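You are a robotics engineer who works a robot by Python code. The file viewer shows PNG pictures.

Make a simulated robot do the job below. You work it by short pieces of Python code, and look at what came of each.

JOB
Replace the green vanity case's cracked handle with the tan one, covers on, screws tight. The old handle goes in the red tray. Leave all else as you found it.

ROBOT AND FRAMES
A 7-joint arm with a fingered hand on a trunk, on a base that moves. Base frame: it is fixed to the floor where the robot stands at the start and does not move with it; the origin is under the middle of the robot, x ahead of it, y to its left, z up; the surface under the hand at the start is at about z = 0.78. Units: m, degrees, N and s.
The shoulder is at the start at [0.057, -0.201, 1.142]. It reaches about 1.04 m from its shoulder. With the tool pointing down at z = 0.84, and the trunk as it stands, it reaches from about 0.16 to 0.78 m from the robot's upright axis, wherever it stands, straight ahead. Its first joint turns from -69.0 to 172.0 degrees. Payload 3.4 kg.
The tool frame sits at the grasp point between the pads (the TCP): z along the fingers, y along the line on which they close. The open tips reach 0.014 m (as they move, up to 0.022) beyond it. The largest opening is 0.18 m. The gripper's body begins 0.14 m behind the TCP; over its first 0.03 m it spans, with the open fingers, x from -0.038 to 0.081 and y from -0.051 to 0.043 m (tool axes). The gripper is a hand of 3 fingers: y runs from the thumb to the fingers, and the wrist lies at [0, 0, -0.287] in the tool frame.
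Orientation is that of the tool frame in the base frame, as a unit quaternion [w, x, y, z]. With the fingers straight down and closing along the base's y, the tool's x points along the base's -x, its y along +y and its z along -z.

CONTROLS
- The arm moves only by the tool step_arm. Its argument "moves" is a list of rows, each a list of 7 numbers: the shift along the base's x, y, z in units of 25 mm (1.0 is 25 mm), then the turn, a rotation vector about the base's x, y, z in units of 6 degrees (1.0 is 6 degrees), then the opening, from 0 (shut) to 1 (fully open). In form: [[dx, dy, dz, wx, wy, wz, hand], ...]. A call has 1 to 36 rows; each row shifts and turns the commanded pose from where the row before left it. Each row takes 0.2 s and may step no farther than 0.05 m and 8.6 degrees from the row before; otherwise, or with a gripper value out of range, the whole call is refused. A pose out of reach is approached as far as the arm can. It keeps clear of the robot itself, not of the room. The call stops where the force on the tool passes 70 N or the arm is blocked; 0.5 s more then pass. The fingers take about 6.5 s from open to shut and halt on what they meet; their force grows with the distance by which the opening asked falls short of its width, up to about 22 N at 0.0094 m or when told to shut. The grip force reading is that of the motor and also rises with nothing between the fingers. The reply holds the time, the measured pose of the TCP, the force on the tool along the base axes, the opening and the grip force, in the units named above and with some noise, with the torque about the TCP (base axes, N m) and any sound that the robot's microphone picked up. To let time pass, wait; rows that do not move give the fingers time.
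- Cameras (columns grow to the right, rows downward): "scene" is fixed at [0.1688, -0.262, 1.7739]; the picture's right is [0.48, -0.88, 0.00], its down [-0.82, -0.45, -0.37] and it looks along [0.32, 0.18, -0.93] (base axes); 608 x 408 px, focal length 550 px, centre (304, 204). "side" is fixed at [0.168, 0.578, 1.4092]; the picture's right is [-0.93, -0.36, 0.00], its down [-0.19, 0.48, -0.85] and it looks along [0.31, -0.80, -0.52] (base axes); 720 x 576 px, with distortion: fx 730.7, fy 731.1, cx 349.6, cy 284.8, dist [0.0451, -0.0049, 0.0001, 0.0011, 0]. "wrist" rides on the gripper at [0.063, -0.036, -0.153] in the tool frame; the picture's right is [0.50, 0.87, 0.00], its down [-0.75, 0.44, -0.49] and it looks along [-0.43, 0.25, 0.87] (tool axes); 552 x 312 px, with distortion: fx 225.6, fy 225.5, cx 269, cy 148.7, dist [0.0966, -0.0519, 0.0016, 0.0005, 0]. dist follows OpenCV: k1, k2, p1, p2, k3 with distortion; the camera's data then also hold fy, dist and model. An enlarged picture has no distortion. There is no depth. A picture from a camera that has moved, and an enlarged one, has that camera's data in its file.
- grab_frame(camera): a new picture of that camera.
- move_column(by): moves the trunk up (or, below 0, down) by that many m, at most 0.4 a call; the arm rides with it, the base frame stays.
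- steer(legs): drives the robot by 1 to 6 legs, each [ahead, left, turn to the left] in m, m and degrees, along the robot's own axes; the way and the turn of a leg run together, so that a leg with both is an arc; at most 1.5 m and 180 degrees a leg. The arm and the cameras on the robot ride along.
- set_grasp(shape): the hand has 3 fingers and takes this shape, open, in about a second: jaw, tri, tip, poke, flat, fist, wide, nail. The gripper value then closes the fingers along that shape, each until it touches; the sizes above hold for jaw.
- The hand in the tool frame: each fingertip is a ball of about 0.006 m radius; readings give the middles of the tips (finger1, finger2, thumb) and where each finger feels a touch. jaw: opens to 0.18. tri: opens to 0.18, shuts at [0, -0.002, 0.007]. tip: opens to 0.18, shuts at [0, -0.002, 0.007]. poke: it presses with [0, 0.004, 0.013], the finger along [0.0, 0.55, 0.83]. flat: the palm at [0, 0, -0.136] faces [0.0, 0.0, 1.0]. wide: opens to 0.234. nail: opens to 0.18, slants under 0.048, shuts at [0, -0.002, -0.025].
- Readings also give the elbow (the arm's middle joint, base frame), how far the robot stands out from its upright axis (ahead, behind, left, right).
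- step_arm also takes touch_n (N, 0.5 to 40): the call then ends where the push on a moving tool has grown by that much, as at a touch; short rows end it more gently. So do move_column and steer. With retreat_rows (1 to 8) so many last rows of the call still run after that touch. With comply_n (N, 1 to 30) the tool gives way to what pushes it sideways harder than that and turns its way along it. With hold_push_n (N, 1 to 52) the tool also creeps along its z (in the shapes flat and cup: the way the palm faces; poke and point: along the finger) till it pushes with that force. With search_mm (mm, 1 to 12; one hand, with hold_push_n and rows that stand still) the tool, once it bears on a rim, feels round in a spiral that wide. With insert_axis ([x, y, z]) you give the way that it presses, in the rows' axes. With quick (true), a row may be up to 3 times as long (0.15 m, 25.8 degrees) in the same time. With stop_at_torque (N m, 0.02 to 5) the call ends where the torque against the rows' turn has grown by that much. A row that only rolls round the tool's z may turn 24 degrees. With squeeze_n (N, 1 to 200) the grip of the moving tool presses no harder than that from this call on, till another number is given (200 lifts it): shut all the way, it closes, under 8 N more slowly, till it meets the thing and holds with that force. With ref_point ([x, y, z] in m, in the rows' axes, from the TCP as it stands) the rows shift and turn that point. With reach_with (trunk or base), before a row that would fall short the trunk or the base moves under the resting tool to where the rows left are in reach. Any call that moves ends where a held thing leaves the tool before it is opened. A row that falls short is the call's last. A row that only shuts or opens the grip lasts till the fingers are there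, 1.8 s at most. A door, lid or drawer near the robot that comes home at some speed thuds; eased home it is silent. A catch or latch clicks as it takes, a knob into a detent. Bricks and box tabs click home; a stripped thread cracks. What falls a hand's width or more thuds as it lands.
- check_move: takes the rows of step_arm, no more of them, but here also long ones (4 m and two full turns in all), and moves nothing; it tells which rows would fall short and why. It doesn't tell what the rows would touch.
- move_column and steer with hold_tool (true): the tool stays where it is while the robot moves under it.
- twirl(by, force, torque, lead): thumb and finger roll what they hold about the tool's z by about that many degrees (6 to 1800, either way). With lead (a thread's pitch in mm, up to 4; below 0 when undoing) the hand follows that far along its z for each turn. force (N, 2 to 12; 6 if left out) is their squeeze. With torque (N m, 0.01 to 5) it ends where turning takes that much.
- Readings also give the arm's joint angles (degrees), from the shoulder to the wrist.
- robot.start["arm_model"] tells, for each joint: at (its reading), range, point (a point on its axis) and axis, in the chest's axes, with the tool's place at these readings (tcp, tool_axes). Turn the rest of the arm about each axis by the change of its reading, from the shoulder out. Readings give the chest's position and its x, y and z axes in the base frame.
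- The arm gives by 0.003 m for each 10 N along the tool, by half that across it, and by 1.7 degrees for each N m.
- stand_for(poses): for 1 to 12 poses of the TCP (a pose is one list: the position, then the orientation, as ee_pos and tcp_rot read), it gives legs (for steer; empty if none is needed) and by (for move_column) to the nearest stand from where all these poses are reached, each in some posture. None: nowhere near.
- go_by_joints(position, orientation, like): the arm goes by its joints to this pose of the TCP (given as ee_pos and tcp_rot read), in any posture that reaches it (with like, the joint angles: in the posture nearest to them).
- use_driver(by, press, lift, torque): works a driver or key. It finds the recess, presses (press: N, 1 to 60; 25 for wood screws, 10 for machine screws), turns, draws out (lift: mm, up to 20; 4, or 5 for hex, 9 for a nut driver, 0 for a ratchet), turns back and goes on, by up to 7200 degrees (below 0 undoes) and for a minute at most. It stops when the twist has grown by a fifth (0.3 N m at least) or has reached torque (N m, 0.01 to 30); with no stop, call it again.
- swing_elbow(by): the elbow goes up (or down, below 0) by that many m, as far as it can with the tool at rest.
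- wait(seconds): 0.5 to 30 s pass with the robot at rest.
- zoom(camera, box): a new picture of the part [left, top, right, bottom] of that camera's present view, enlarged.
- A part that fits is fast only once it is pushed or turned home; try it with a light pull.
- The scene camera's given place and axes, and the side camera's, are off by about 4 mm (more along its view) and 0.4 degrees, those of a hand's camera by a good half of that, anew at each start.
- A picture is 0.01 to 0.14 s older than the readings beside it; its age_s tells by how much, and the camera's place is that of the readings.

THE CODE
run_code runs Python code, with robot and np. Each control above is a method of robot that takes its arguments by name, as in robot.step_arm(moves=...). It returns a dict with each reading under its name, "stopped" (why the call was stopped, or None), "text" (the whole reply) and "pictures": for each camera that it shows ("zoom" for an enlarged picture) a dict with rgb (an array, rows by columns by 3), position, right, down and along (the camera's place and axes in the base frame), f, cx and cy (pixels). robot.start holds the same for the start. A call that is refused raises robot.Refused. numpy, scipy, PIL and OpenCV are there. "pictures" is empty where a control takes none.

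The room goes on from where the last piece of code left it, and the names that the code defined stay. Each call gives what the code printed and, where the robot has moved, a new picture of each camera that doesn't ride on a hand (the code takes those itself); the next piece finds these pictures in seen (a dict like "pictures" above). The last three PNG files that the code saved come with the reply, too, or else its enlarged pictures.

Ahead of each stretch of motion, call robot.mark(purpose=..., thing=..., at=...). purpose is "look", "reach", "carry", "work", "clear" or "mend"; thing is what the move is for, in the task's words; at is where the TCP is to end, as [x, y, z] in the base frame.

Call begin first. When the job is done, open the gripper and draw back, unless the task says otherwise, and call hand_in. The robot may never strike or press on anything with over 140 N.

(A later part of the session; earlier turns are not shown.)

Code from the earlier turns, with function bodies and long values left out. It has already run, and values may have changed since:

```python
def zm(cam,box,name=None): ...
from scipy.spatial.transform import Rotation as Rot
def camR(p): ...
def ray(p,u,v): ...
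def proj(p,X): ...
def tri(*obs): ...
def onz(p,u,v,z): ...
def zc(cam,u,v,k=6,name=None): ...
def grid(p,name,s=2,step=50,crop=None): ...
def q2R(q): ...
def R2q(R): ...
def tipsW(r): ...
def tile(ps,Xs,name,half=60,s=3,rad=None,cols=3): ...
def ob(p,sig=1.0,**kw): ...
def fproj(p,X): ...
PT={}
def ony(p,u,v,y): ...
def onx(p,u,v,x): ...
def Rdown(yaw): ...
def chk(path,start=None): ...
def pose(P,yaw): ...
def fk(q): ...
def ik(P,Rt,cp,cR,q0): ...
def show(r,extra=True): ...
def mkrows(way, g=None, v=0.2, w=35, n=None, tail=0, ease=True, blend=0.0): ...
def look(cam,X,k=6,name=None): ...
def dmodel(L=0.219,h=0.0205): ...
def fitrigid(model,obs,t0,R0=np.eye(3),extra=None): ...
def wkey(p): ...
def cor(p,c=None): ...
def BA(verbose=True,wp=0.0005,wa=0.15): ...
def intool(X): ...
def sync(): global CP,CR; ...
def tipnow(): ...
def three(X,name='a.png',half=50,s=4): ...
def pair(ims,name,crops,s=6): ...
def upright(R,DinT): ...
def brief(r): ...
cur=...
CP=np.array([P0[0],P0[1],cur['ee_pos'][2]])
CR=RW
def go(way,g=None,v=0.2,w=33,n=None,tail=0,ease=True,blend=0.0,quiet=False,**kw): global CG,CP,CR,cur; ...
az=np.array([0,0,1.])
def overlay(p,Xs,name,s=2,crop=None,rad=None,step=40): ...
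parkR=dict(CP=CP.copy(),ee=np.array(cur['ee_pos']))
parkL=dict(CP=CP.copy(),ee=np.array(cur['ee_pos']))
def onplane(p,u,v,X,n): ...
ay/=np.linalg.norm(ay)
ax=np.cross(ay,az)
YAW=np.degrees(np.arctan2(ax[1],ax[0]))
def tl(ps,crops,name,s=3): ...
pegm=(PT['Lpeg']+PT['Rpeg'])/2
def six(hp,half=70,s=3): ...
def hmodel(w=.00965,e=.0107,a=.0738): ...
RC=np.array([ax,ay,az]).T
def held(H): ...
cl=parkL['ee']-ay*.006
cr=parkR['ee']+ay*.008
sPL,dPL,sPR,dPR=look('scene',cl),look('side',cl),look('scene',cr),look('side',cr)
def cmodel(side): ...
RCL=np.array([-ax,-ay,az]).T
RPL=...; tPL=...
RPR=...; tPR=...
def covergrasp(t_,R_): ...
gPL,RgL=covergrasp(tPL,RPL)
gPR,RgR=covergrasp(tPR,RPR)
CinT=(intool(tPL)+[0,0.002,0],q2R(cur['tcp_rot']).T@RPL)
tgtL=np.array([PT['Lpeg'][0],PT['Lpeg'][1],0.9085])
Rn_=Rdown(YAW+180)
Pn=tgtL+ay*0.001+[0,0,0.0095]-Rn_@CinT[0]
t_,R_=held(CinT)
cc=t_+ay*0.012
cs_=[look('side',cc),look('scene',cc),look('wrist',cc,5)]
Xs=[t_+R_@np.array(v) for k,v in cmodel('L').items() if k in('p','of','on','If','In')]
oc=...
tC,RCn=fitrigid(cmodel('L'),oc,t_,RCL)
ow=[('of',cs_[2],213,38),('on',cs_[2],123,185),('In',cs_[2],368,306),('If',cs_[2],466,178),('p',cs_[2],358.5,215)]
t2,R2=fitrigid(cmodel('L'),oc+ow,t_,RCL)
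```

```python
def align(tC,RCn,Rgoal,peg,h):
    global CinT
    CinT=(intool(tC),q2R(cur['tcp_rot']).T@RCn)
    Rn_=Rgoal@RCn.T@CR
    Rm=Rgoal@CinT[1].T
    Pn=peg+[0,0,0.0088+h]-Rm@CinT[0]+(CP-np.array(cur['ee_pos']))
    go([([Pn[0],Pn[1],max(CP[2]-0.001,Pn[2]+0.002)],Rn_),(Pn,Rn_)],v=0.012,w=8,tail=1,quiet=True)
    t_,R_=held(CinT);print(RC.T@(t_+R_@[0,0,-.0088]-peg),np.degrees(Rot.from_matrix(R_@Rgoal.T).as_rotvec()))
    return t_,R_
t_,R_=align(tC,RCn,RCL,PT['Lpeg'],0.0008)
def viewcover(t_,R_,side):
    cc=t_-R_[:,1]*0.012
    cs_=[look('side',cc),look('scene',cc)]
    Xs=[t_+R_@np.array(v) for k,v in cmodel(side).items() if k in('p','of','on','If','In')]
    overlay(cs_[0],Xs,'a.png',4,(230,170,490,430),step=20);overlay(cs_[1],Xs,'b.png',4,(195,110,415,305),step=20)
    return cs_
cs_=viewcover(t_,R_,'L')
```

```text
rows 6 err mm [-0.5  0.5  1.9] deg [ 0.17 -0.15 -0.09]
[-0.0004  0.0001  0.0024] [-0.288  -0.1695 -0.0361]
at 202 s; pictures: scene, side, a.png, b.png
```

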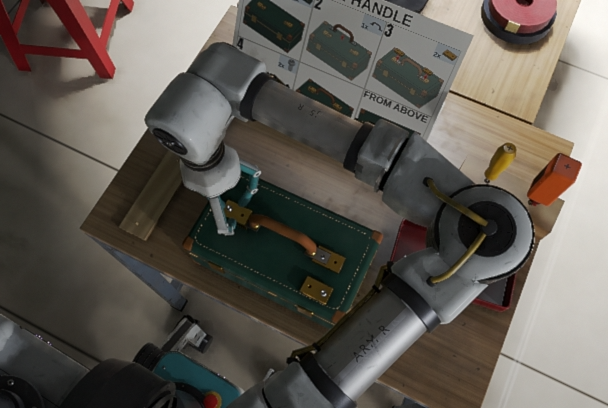

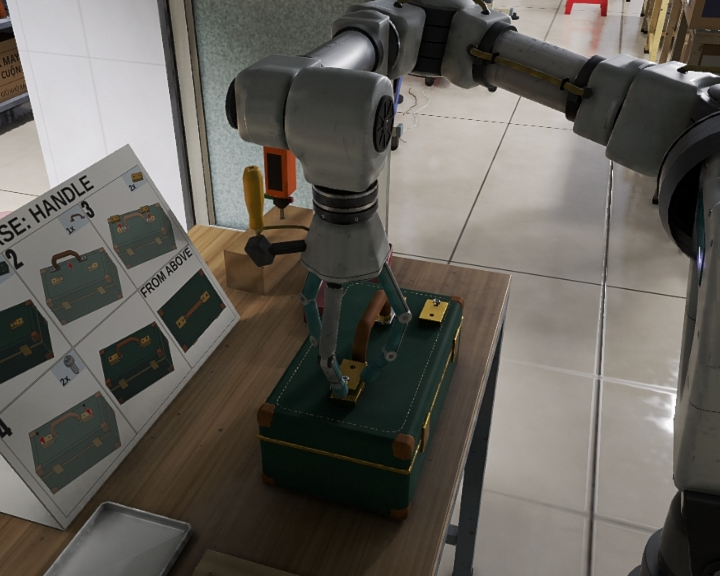

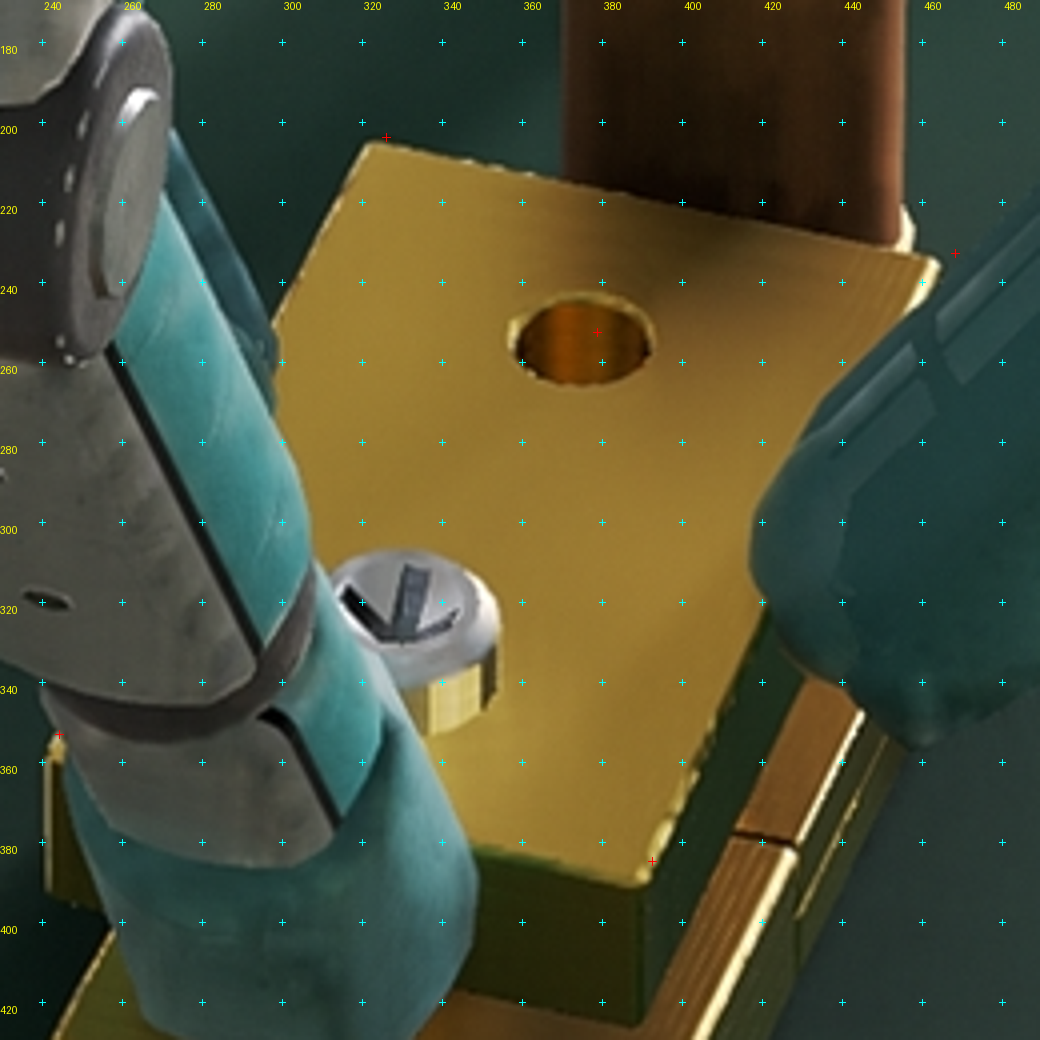

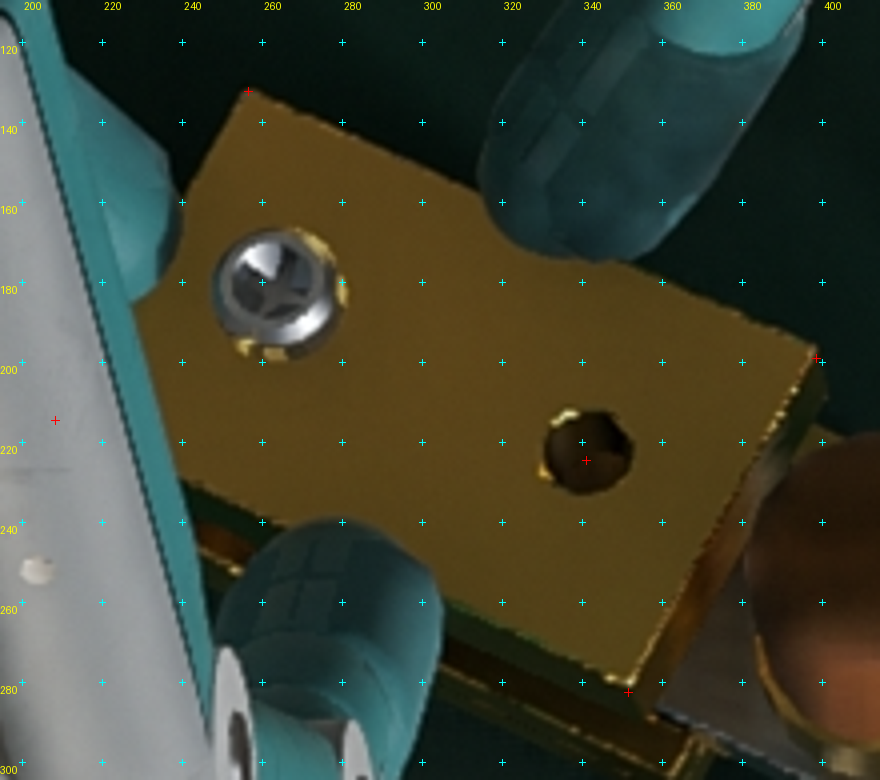

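```python
go([(CP+[0,0,-0.013],None)],v=0.008,ease=False,touch_n=3)
t_,R_=held(CinT);print(RC.T@(t_-PT['Lp']))
a=zc('scene',240,215);b=zc('side',352,378)
Xs=[PT[k] for k in['Lof','Lon','Lin','Lif','Lp','Ls']]
overlay(b,Xs,'a.png',3.5,(210,180,490,470),step=20);overlay(a,Xs,'b.png',4,(180,110,400,300),step=20)
```

```text
time_s: 204.3
ee_pos: [0.3909, 0.0037, 0.9132]
tcp_rot: [0.025, 0.999, 0.031, 0.005]
contact_force: [-1.5, -0.2, 1.2]
torque: [0.04, 0.04, -0.03]
finger_gap: 0.0292
gripper_force: 9.4
fingertips: [[0.0174, 0.0108, 0.0063], [-0.0181, 0.0124, 0.0066], [-0.0002, -0.0168, 0.0062]]
touch: [[0.0125, 0.0109, 0.007], [-0.0157, 0.0128, 0.0074], [0.0006, -0.0127, 0.0074]]
joint angles: [105.9, 24.8, -91.2, 114.3, -82.3, 92.0, -4.2]
joints allow a turn about the tool's z of: [180.0, -160.0]
stopped in row 9: the force on the tool changed by as much as was asked; the commanded pose now lies on the row's line, as far along as the tool got
rows 9 err mm [ 0.6 -0.7  0. ] deg [ 0.17 -0.04 -0.21]
[ 0.0006 -0.0012  0.0006]
at 204 s; pictures: scene, side, a.png, b.png
```

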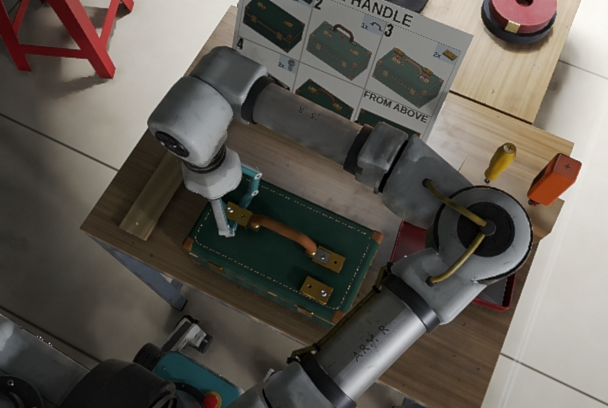

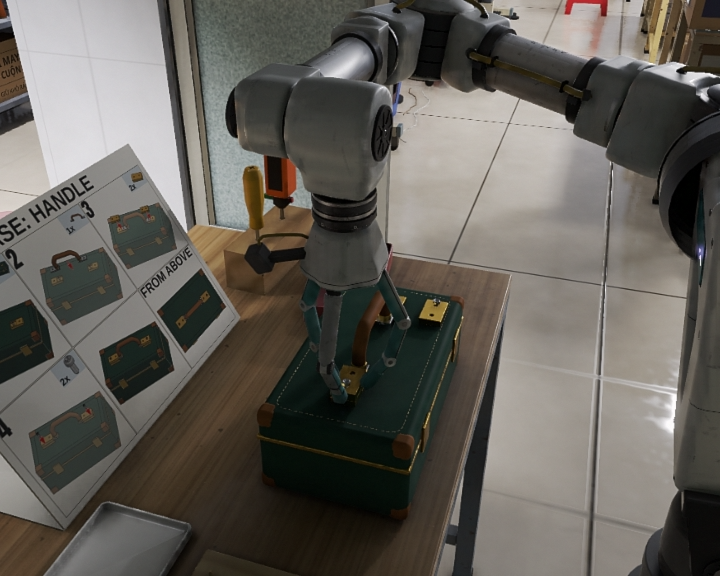

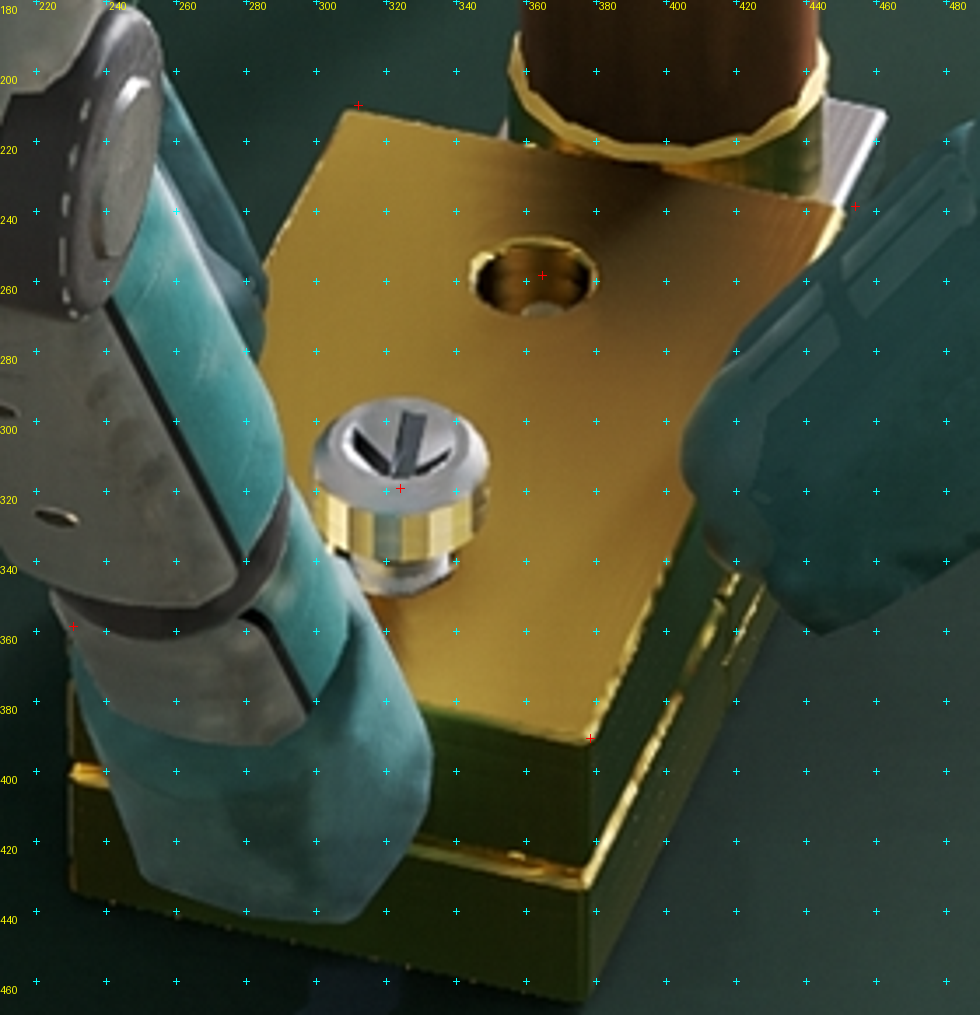

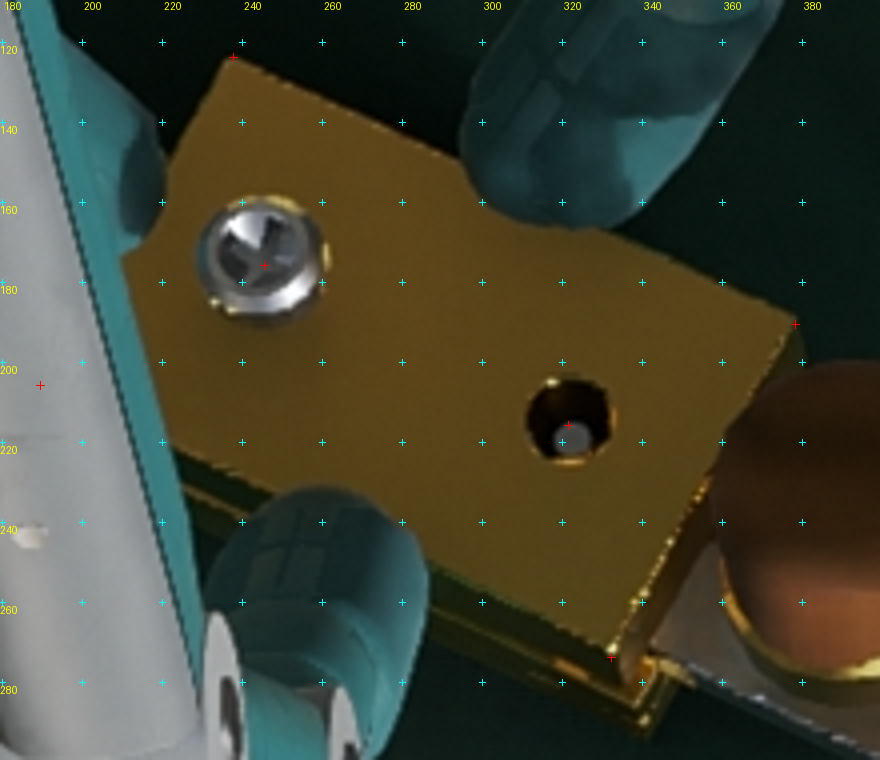

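```python
robot.mark(purpose='clear',thing='left cover',at=[float(x) for x in CP+[0,0,0.03]])
go([(CP,None)],g=0.25,n=1,quiet=True);print(cur['finger_gap'])
gPR2=gPR+[0.0004,0.0008,-0.0008]
robot.mark(purpose='reach',thing='right cover',at=[float(x) for x in gPR2])
way=[(CP+[0,0.001,0.048],None),([0.385,-0.005,0.98],Rdown(YAW+155)),([0.346,-0.175,0.975],Rdown(YAW+30)),(gPR2+[0,0,0.035],RgR),(gPR2+[0,0,0.0],RgR)]
go(way,v=0.11,w=42,blend=0.008)
look('wrist',gPR+ay*.005-[0,0,.004],4,'c.png')
a=zc('scene',240,215);b=zc('side',352,378)
overlay(b,Xs,'a.png',3,(210,180,490,470),step=20);overlay(a,Xs,'b.png',3,(180,110,400,300),step=20)
```

```text
rows 1 err mm [ 0.9 -0.8 -0.1] deg [ 0.17 -0.15 -0.09]
0.0448
time_s: 212.3
ee_pos: [0.3451, -0.1861, 0.9046]
tcp_rot: [-0.001, -0.018, 1.0, 0.0]
contact_force: [0.3, 0.2, 1.7]
torque: [0.01, -0.01, 0.04]
finger_gap: 0.0447
gripper_force: 0.0
fingertips: [[0.0253, 0.0142, 0.0067], [-0.025, 0.0153, 0.0071], [-0.0003, -0.0293, 0.0075]]
touch: [-, [-0.0268, 0.0137, 0.0158], -]
joint angles: [117.8, 62.0, -105.1, 133.3, -80.5, 86.3, 157.7]
joints allow a turn about the tool's z of: [10.0, -330.0]
rows 32 err mm [-0.7  2.1  0.3] deg [-0.    0.11 -0.18]
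at 212 s; pictures: scene, side, c.png, a.png, b.png
```

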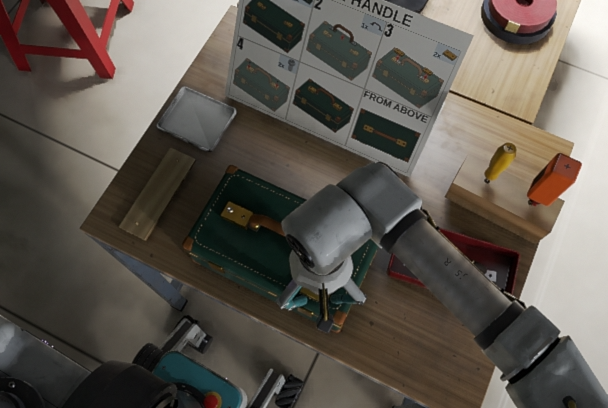

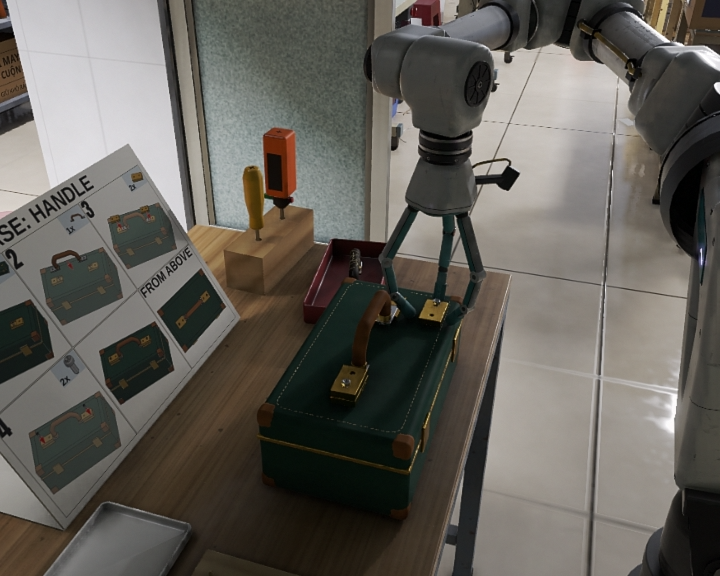

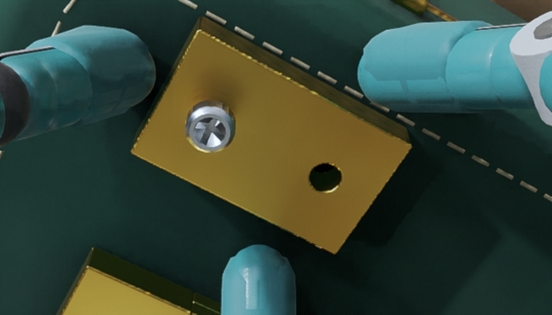

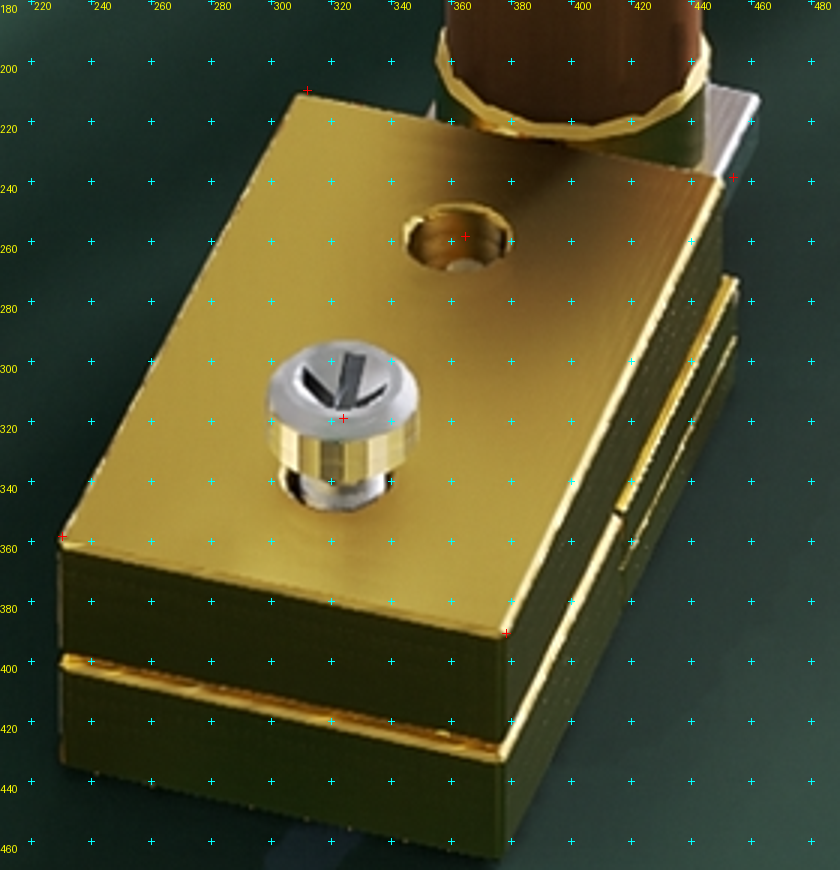

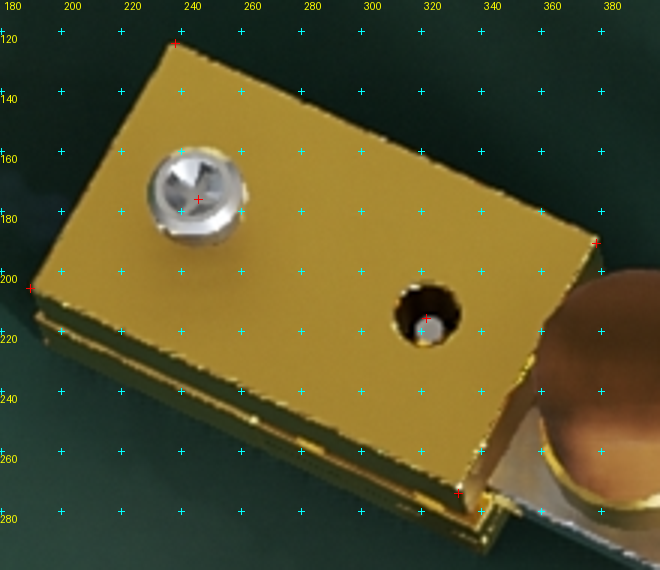

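```python
go([(CP+[0,-0.0008,0.0007],None)],n=1,quiet=True);print(cur.get('touch'))
go([(CP,None)],g=0.0,n=1,tail=2,squeeze_n=9)
look('wrist',gPR+ay*.005-[0,0,.004],4,'a.png')
CinT=(intool(tPR)+[0,0.0035,0],q2R(cur['tcp_rot']).T@RPR)
tgtR=np.array([PT['Rpeg'][0],PT['Rpeg'][1],0.9085])
Rn_=Rdown(YAW);Pn=tgtR-ay*0.001+[0,0,0.0095]-Rn_@CinT[0]
if 0.024<cur['finger_gap']<0.038:
    robot.mark(purpose='carry',thing='right cover onto its peg',at=[float(x) for x in Pn-[0,0,0.0095]])
    go([([CP[0],CP[1]-0.001,Pn[2]+0.003],None),(Pn-ax*0.012-ay*0.004+[0,0,0.003],Rn_),(Pn,Rn_)],v=0.06,blend=0.006,tail=1)
t_,R_=held(CinT);cc=t_-ay*0.012
cs_=[look('side',cc),look('scene',cc),look('wrist',cc-[0,0,.004],4.2)]
Xs=[t_+R_@np.array(v) for k,v in cmodel('R').items() if k in('p','of','on','If','In')]
tl(cs_[:2],[(240,190,480,440),(195,110,415,305)],'b.png');overlay(cs_[2],Xs,'c.png',2.5)
```

```text
rows 1 err mm [ 1.4 -0.   0.2] deg [-0.    0.11 -0.18]
[None, [-0.0257, 0.0124, 0.0152], None]
time_s: 214.4
ee_pos: [0.3472, -0.1892, 0.905]
tcp_rot: [-0.001, -0.018, 1.0, 0.0]
contact_force: [-0.2, 0.2, 0.3]
mean force: [0.13, -0.04, 0.47]
torque: [0.03, 0.02, -0.03]
finger_gap: 0.0331
gripper_force: 6.4
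fingertips: [[0.0192, 0.0107, 0.0069], [-0.0172, 0.0091, 0.0072], [-0.0002, -0.0219, 0.006]]
touch: [[0.0154, 0.0107, 0.0065], [-0.013, 0.0084, 0.0074], [-0.0004, -0.018, 0.0057]]
joint angles: [117.8, 62.1, -105.1, 133.1, -80.5, 86.3, 157.3]
joints allow a turn about the tool's z of: [10.0, -330.0]
rows 3 err mm [ 1.4 -0.2  0. ] deg [-0.    0.11 -0.18]
time_s: 216.7
ee_pos: [0.4039, -0.1856, 0.922]
tcp_rot: [0.001, -0.023, 1.0, -0.002]
contact_force: [0.2, 0.1, 0.2]
torque: [0.01, 0.0, 0.01]
finger_gap: 0.0332
gripper_force: 9.1
fingertips: [[0.0186, 0.0104, 0.0069], [-0.0172, 0.0091, 0.0072], [0.0007, -0.0203, 0.0061]]
touch: [[0.015, 0.01, 0.0082], [-0.0128, 0.0096, 0.0073], [-0.0007, -0.0173, 0.006]]
joint angles: [117.3, 58.4, -104.0, 123.3, -79.4, 87.7, 150.7]
joints allow a turn about the tool's z of: [20.0, -320.0]
rows 10 err mm [ 1.6  1.1 -0.7] deg [-0.23 -0.12 -0.29]
at 217 s; pictures: scene, side, a.png, b.png, c.png
```

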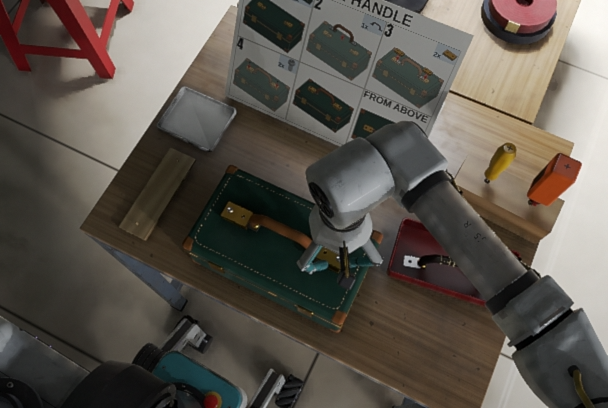

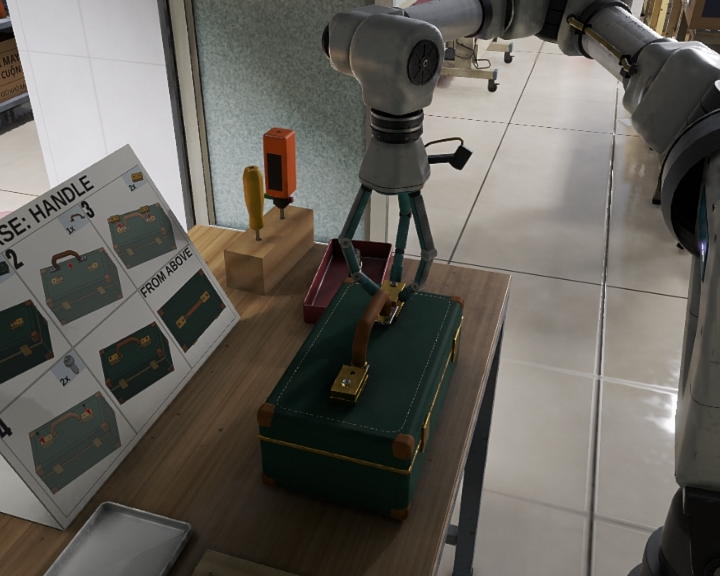

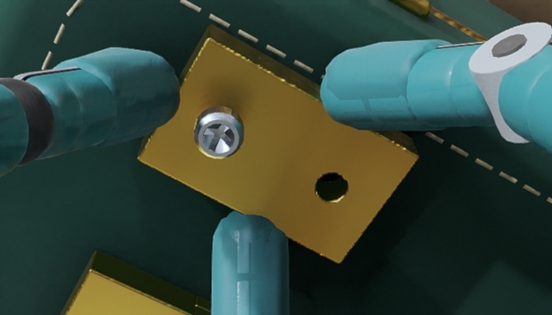

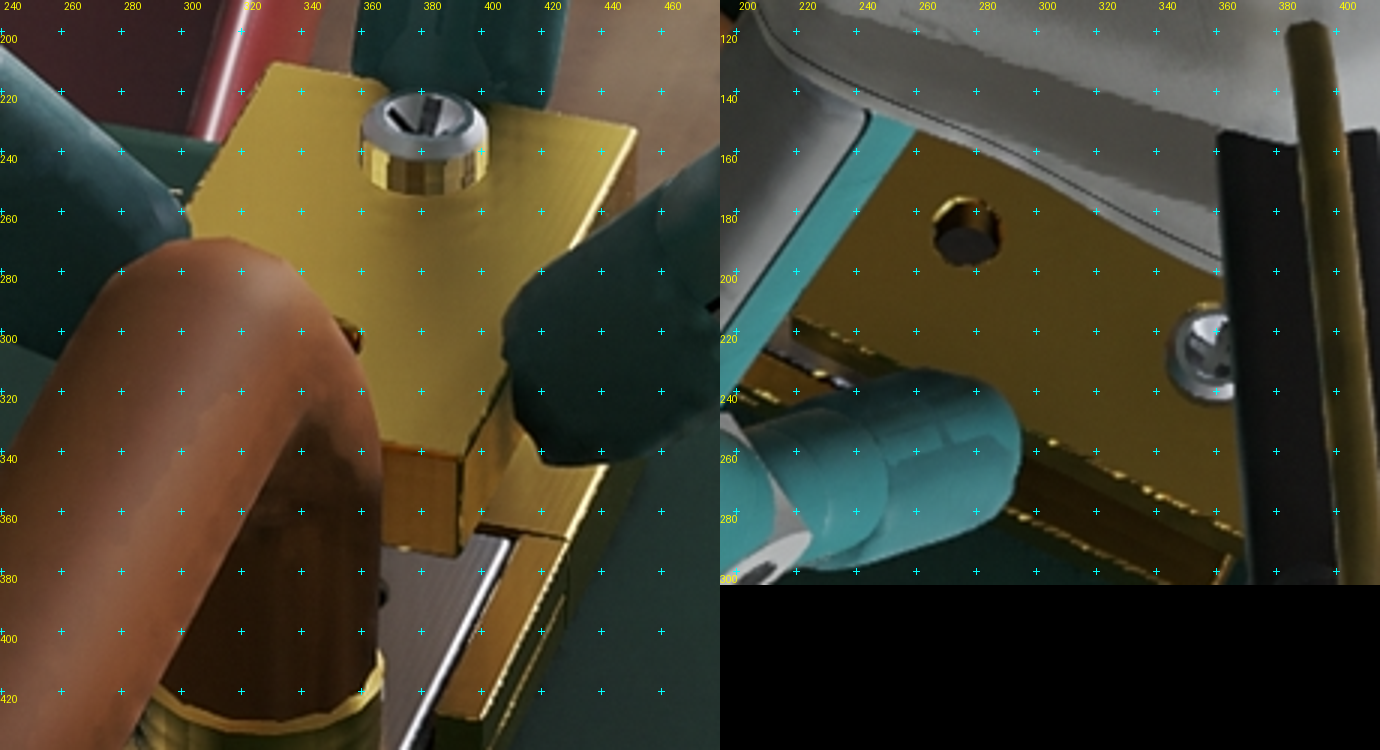

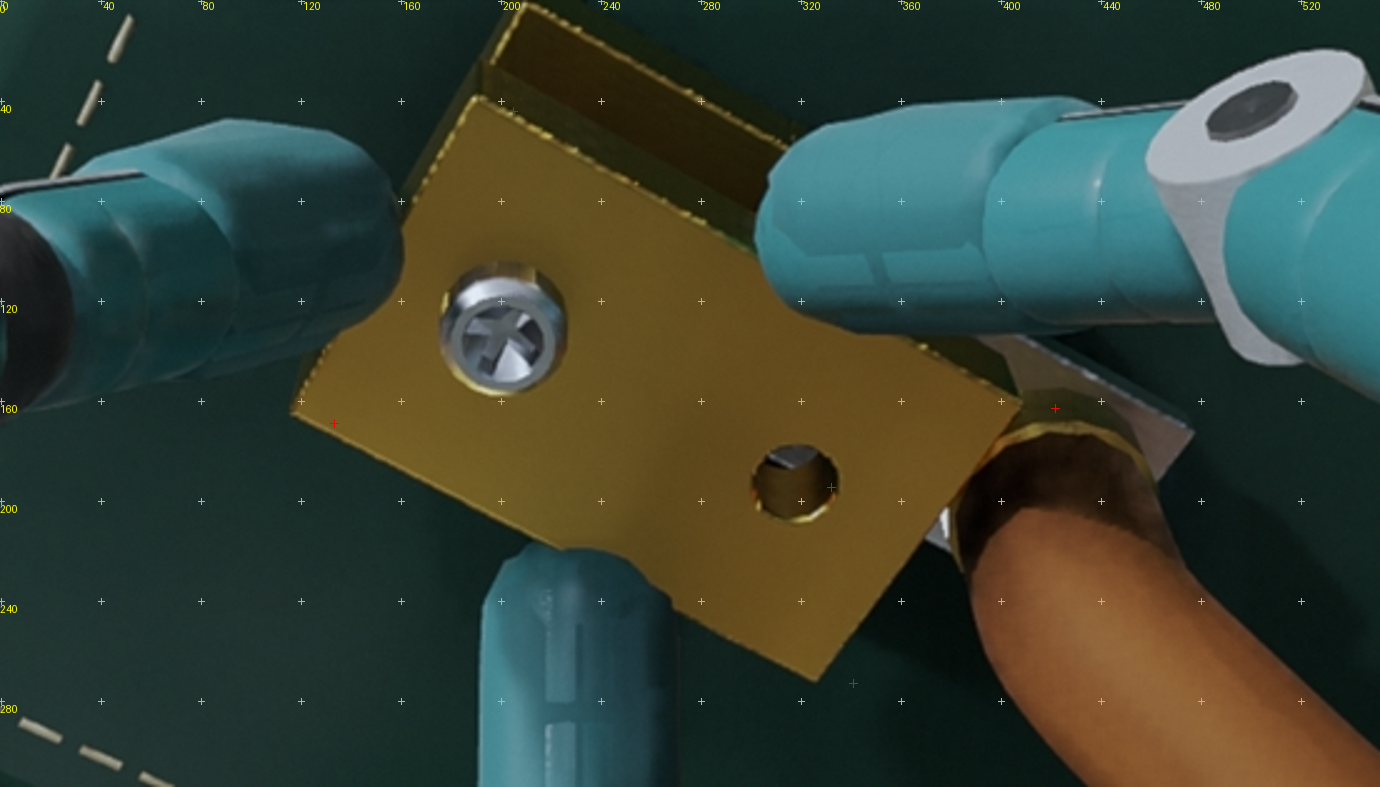

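```python
oc=[('of',cs_[0],330,210),('on',cs_[0],451.5,231.5),('In',cs_[0],393,341.5),('Inb',cs_[0],392.5,375),('In',cs_[1],218,215),('p',cs_[1],277,186)]
ow=[('on',cs_[2],190.5,37),('of',cs_[2],116,164.5),('If',cs_[2],326,273),('In',cs_[2],409,160),('p',cs_[2],317.5,193)]
for o_ in (oc,ow,oc+ow):
    tC,RCn=fitrigid(cmodel('R'),o_,t_,RC)
    print('peg hole vs peg',RC.T@(tC+RCn@[0,0,-.0088]-PT['Rpeg']),'screw vs hole',RC.T@(tC+RCn@[0,-.0239,-.0116]-PT['Rh']),np.degrees(Rot.from_matrix(RC.T@RCn).as_rotvec()))
if np.degrees(Rot.from_matrix(RC.T@RCn).magnitude())<5:
    t_,R_=align(tC,RCn,RC,PT['Rpeg'],0.0008)
    cs_=viewcover(t_,R_,'R')
```

```text
res {'ofsi': 0.6, 'onsi': 0.3, 'Insi': 1.0, 'Inbsi': 1.1, 'Insc': 1.5, 'psc': 1.1} []
peg hole vs peg [ 0.0027 -0.0033  0.0041] screw vs hole [ 0.0024 -0.0031  0.0076] [-0.5212 -0.0191 -0.8669]
res {'onwr': 0.2, 'ofwr': 0.2, 'Ifwr': 0.0, 'Inwr': 0.6, 'pwr': 0.7} []
peg hole vs peg [ 0.0022 -0.0033  0.0046] screw vs hole [ 0.0018 -0.0031  0.0082] [-0.5465 -2.0416 -1.0763]
res {'ofsi': 1.1, 'onsi': 2.4, 'Insi': 2.3, 'Inbsi': 1.8, 'Insc': 0.9, 'psc': 2.2, 'onwr': 2.5, 'ofwr': 0.8, 'Ifwr': 0.7, 'Inwr': 2.7, 'pwr': 0.7} []
peg hole vs peg [ 0.0025 -0.0032  0.0042] screw vs hole [ 0.0021 -0.0029  0.0076] [-0.1575 -0.7668 -0.8881]
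rows 5 err mm [0.1 1.  1. ] deg [-0.15  0.14 -0.37]
[-0.0015 -0.      0.0026] [ 0.0837  0.2643 -0.0887]
at 218 s; pictures: scene, side, a.png, b.png
```

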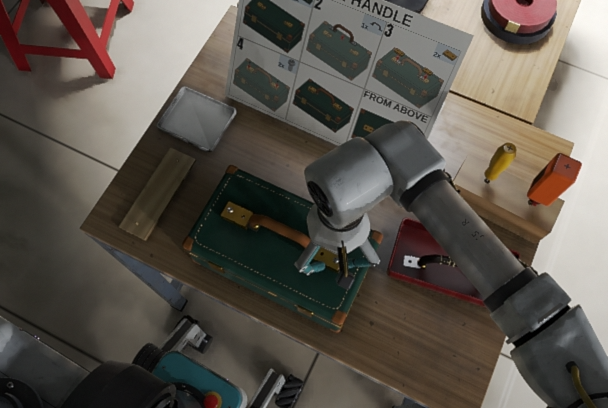

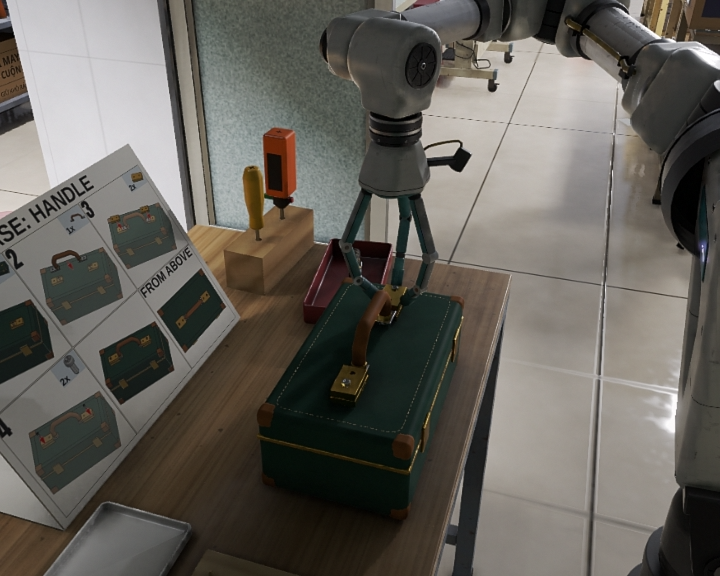

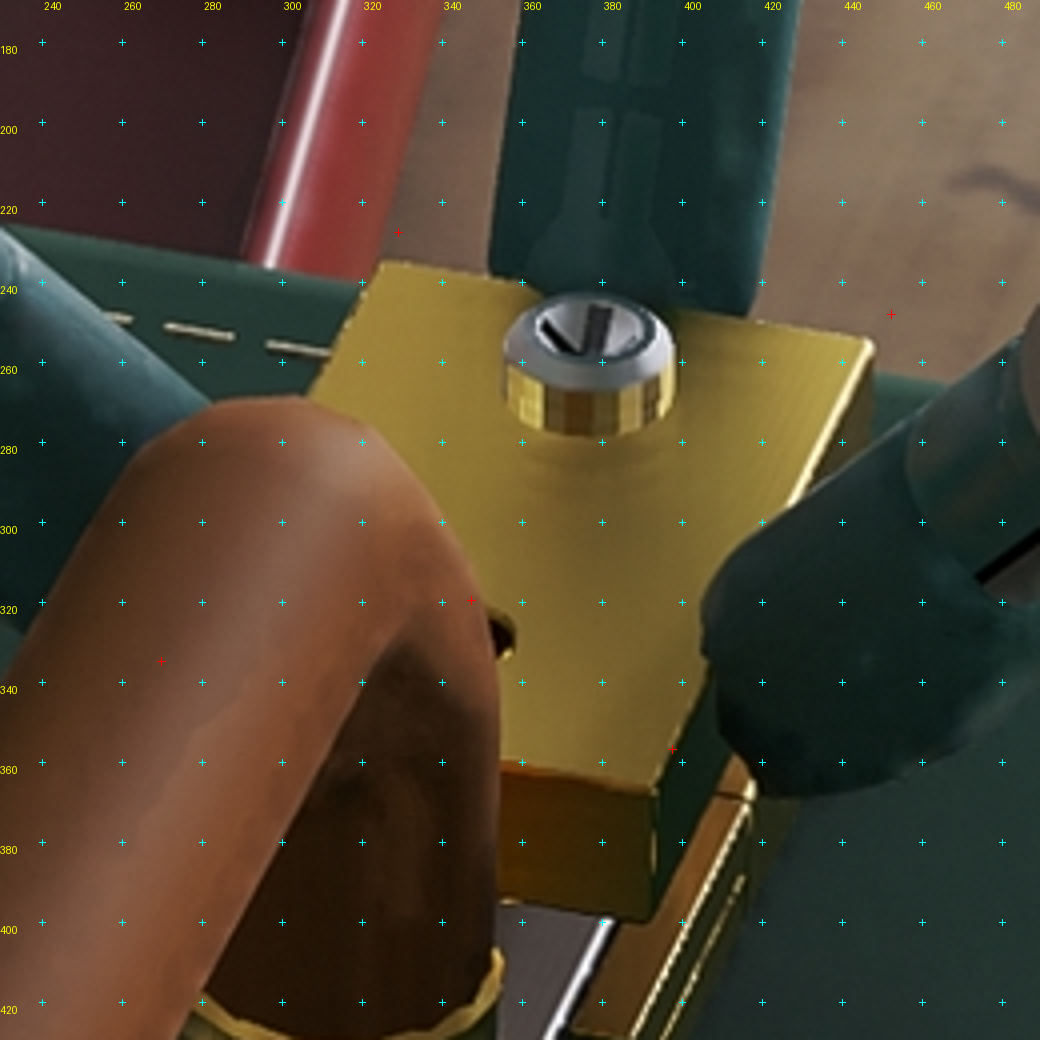

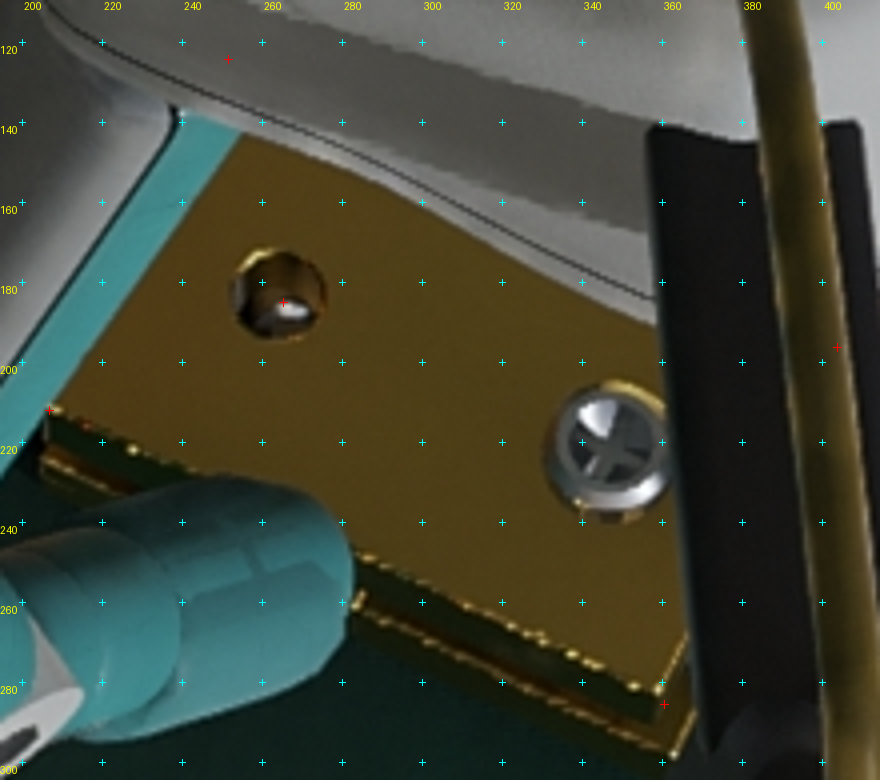

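```python
oc=[('of',cs_[0],324.5,234.5),('on',cs_[0],448,254.5),('In',cs_[0],393,366.5),('Inb',cs_[0],392,400),('In',cs_[1],206,210.5),('p',cs_[1],264,182.5),('on',cs_[1],359,282.5)]
tC,RCn=fitrigid(cmodel('R'),oc,t_,RC)
e1=RC.T@(tC+RCn@[0,0,-.0088]-PT['Rpeg']);e2=RC.T@(tC+RCn@[0,-.0239,-.0116]-PT['Rh']);print(e1,e2,np.degrees(Rot.from_matrix(RC.T@RCn).as_rotvec()))
CinT=(intool(tC),q2R(cur['tcp_rot']).T@RCn)
e_=(e1+e2)/2
if np.linalg.norm(e_[:2])<0.0015:
    P1=CP-0.6*(ax*e_[0]+ay*e_[1])
    go([(P1+[0,0,-0.0015],None),(P1+[0,0,-0.012],None)],v=0.008,ease=False,touch_n=3)
t_,R_=held(CinT);print(RC.T@(t_-PT['Rp']))
a=zc('scene',325,258);b=zc('side',390,305)
XsR=[PT[k] for k in['Rof','Ron','Rin','Rif','Rp','Rs']]
overlay(b,XsR,'a.png',4,(270,150,500,400),step=20);overlay(a,XsR,'b.png',4,(200,110,430,300),step=20);look('wrist',t_-ay*.012-[0,0,.004],4,'c.png');
```

```text
res {'ofsi': 0.1, 'onsi': 0.4, 'Insi': 0.9, 'Inbsi': 0.9, 'Insc': 0.4, 'psc': 0.7, 'onsc': 0.4} []
[-0.0008  0.0006  0.0008] [-0.0008  0.0009  0.0044] [-0.5961  0.5274 -0.019 ]
time_s: 220.1
ee_pos: [0.4005, -0.1828, 0.9125]
tcp_rot: [-0.008, -0.03, 1.0, 0.001]
contact_force: [-0.1, 0.0, 0.5]
torque: [0.03, 0.0, 0.01]
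finger_gap: 0.0334
gripper_force: 8.8
fingertips: [[0.0188, 0.0113, 0.0066], [-0.0167, 0.0108, 0.0059], [0.0007, -0.0203, 0.0061]]
touch: [[0.0147, 0.0111, 0.0067], [-0.0121, 0.0099, 0.0064], [0.0, -0.0171, 0.0065]]
joint angles: [117.6, 57.9, -105.8, 123.1, -79.2, 86.3, 149.9]
joints allow a turn about the tool's z of: [20.0, -320.0]
stopped in row 8: the force on the tool changed by as much as was asked; the commanded pose now lies on the row's line, as far along as the tool got
rows 8 err mm [-0.1  1.3  0. ] deg [-0.03  0.15 -0.38]
[-0.0003  0.0008 -0.0012]
at 220 s; pictures: scene, side, a.png, b.png, c.png
```

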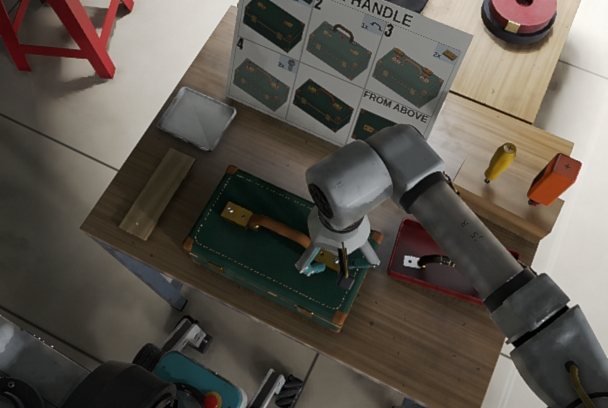

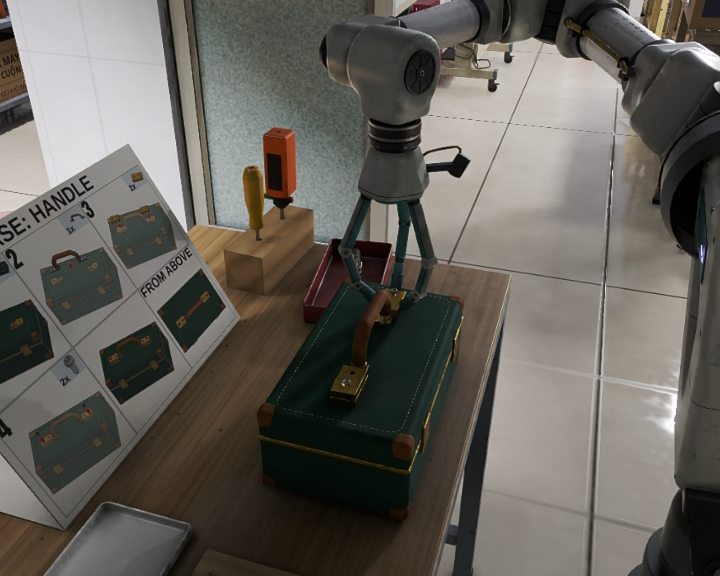

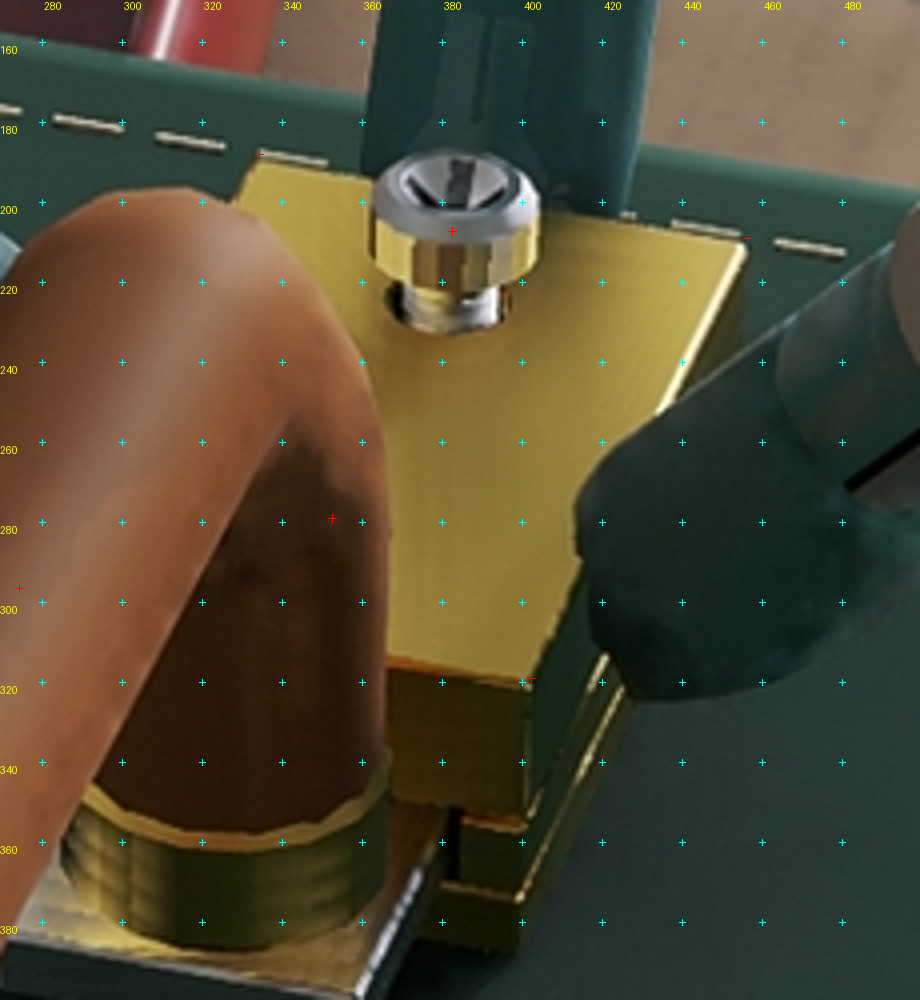

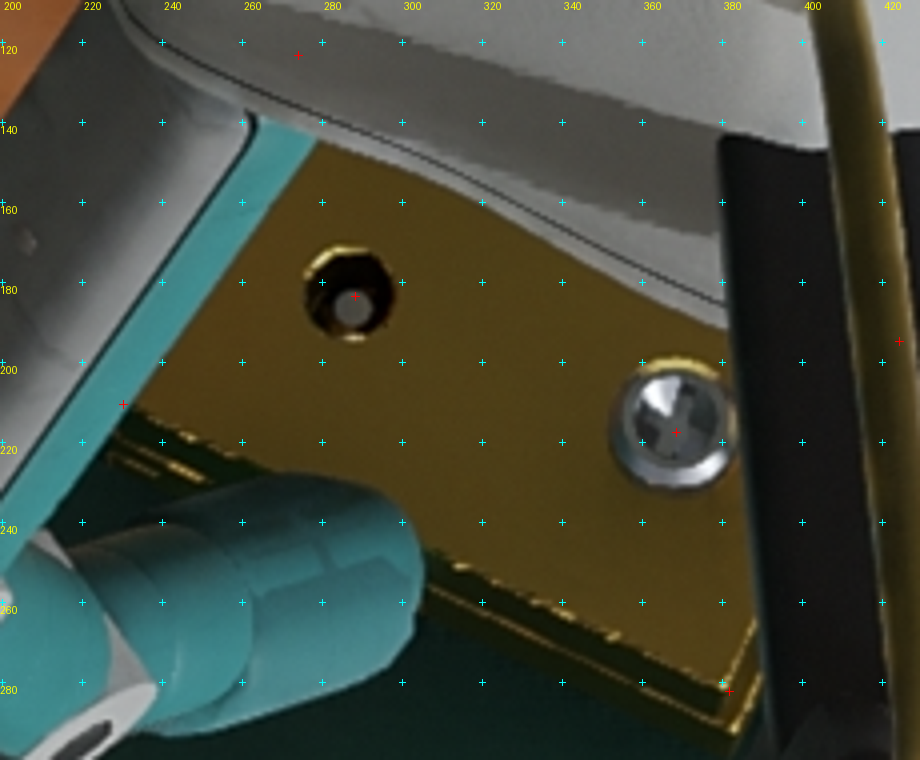

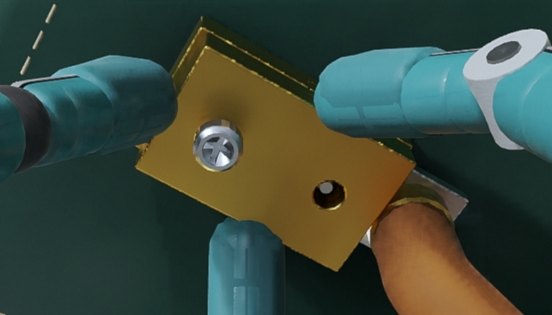

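```python
sE2=zc('scene',555,178,6);grid(sE2,'a.png',2,40)
dD2=zc('side',275,172,6);grid(dD2,'b.png',1.8,40,(200,0,560,579))
grid(dD2,'c.png',5,10,(270,370,490,530))
```

```text
at 220 s; pictures: a.png, b.png, c.png
```

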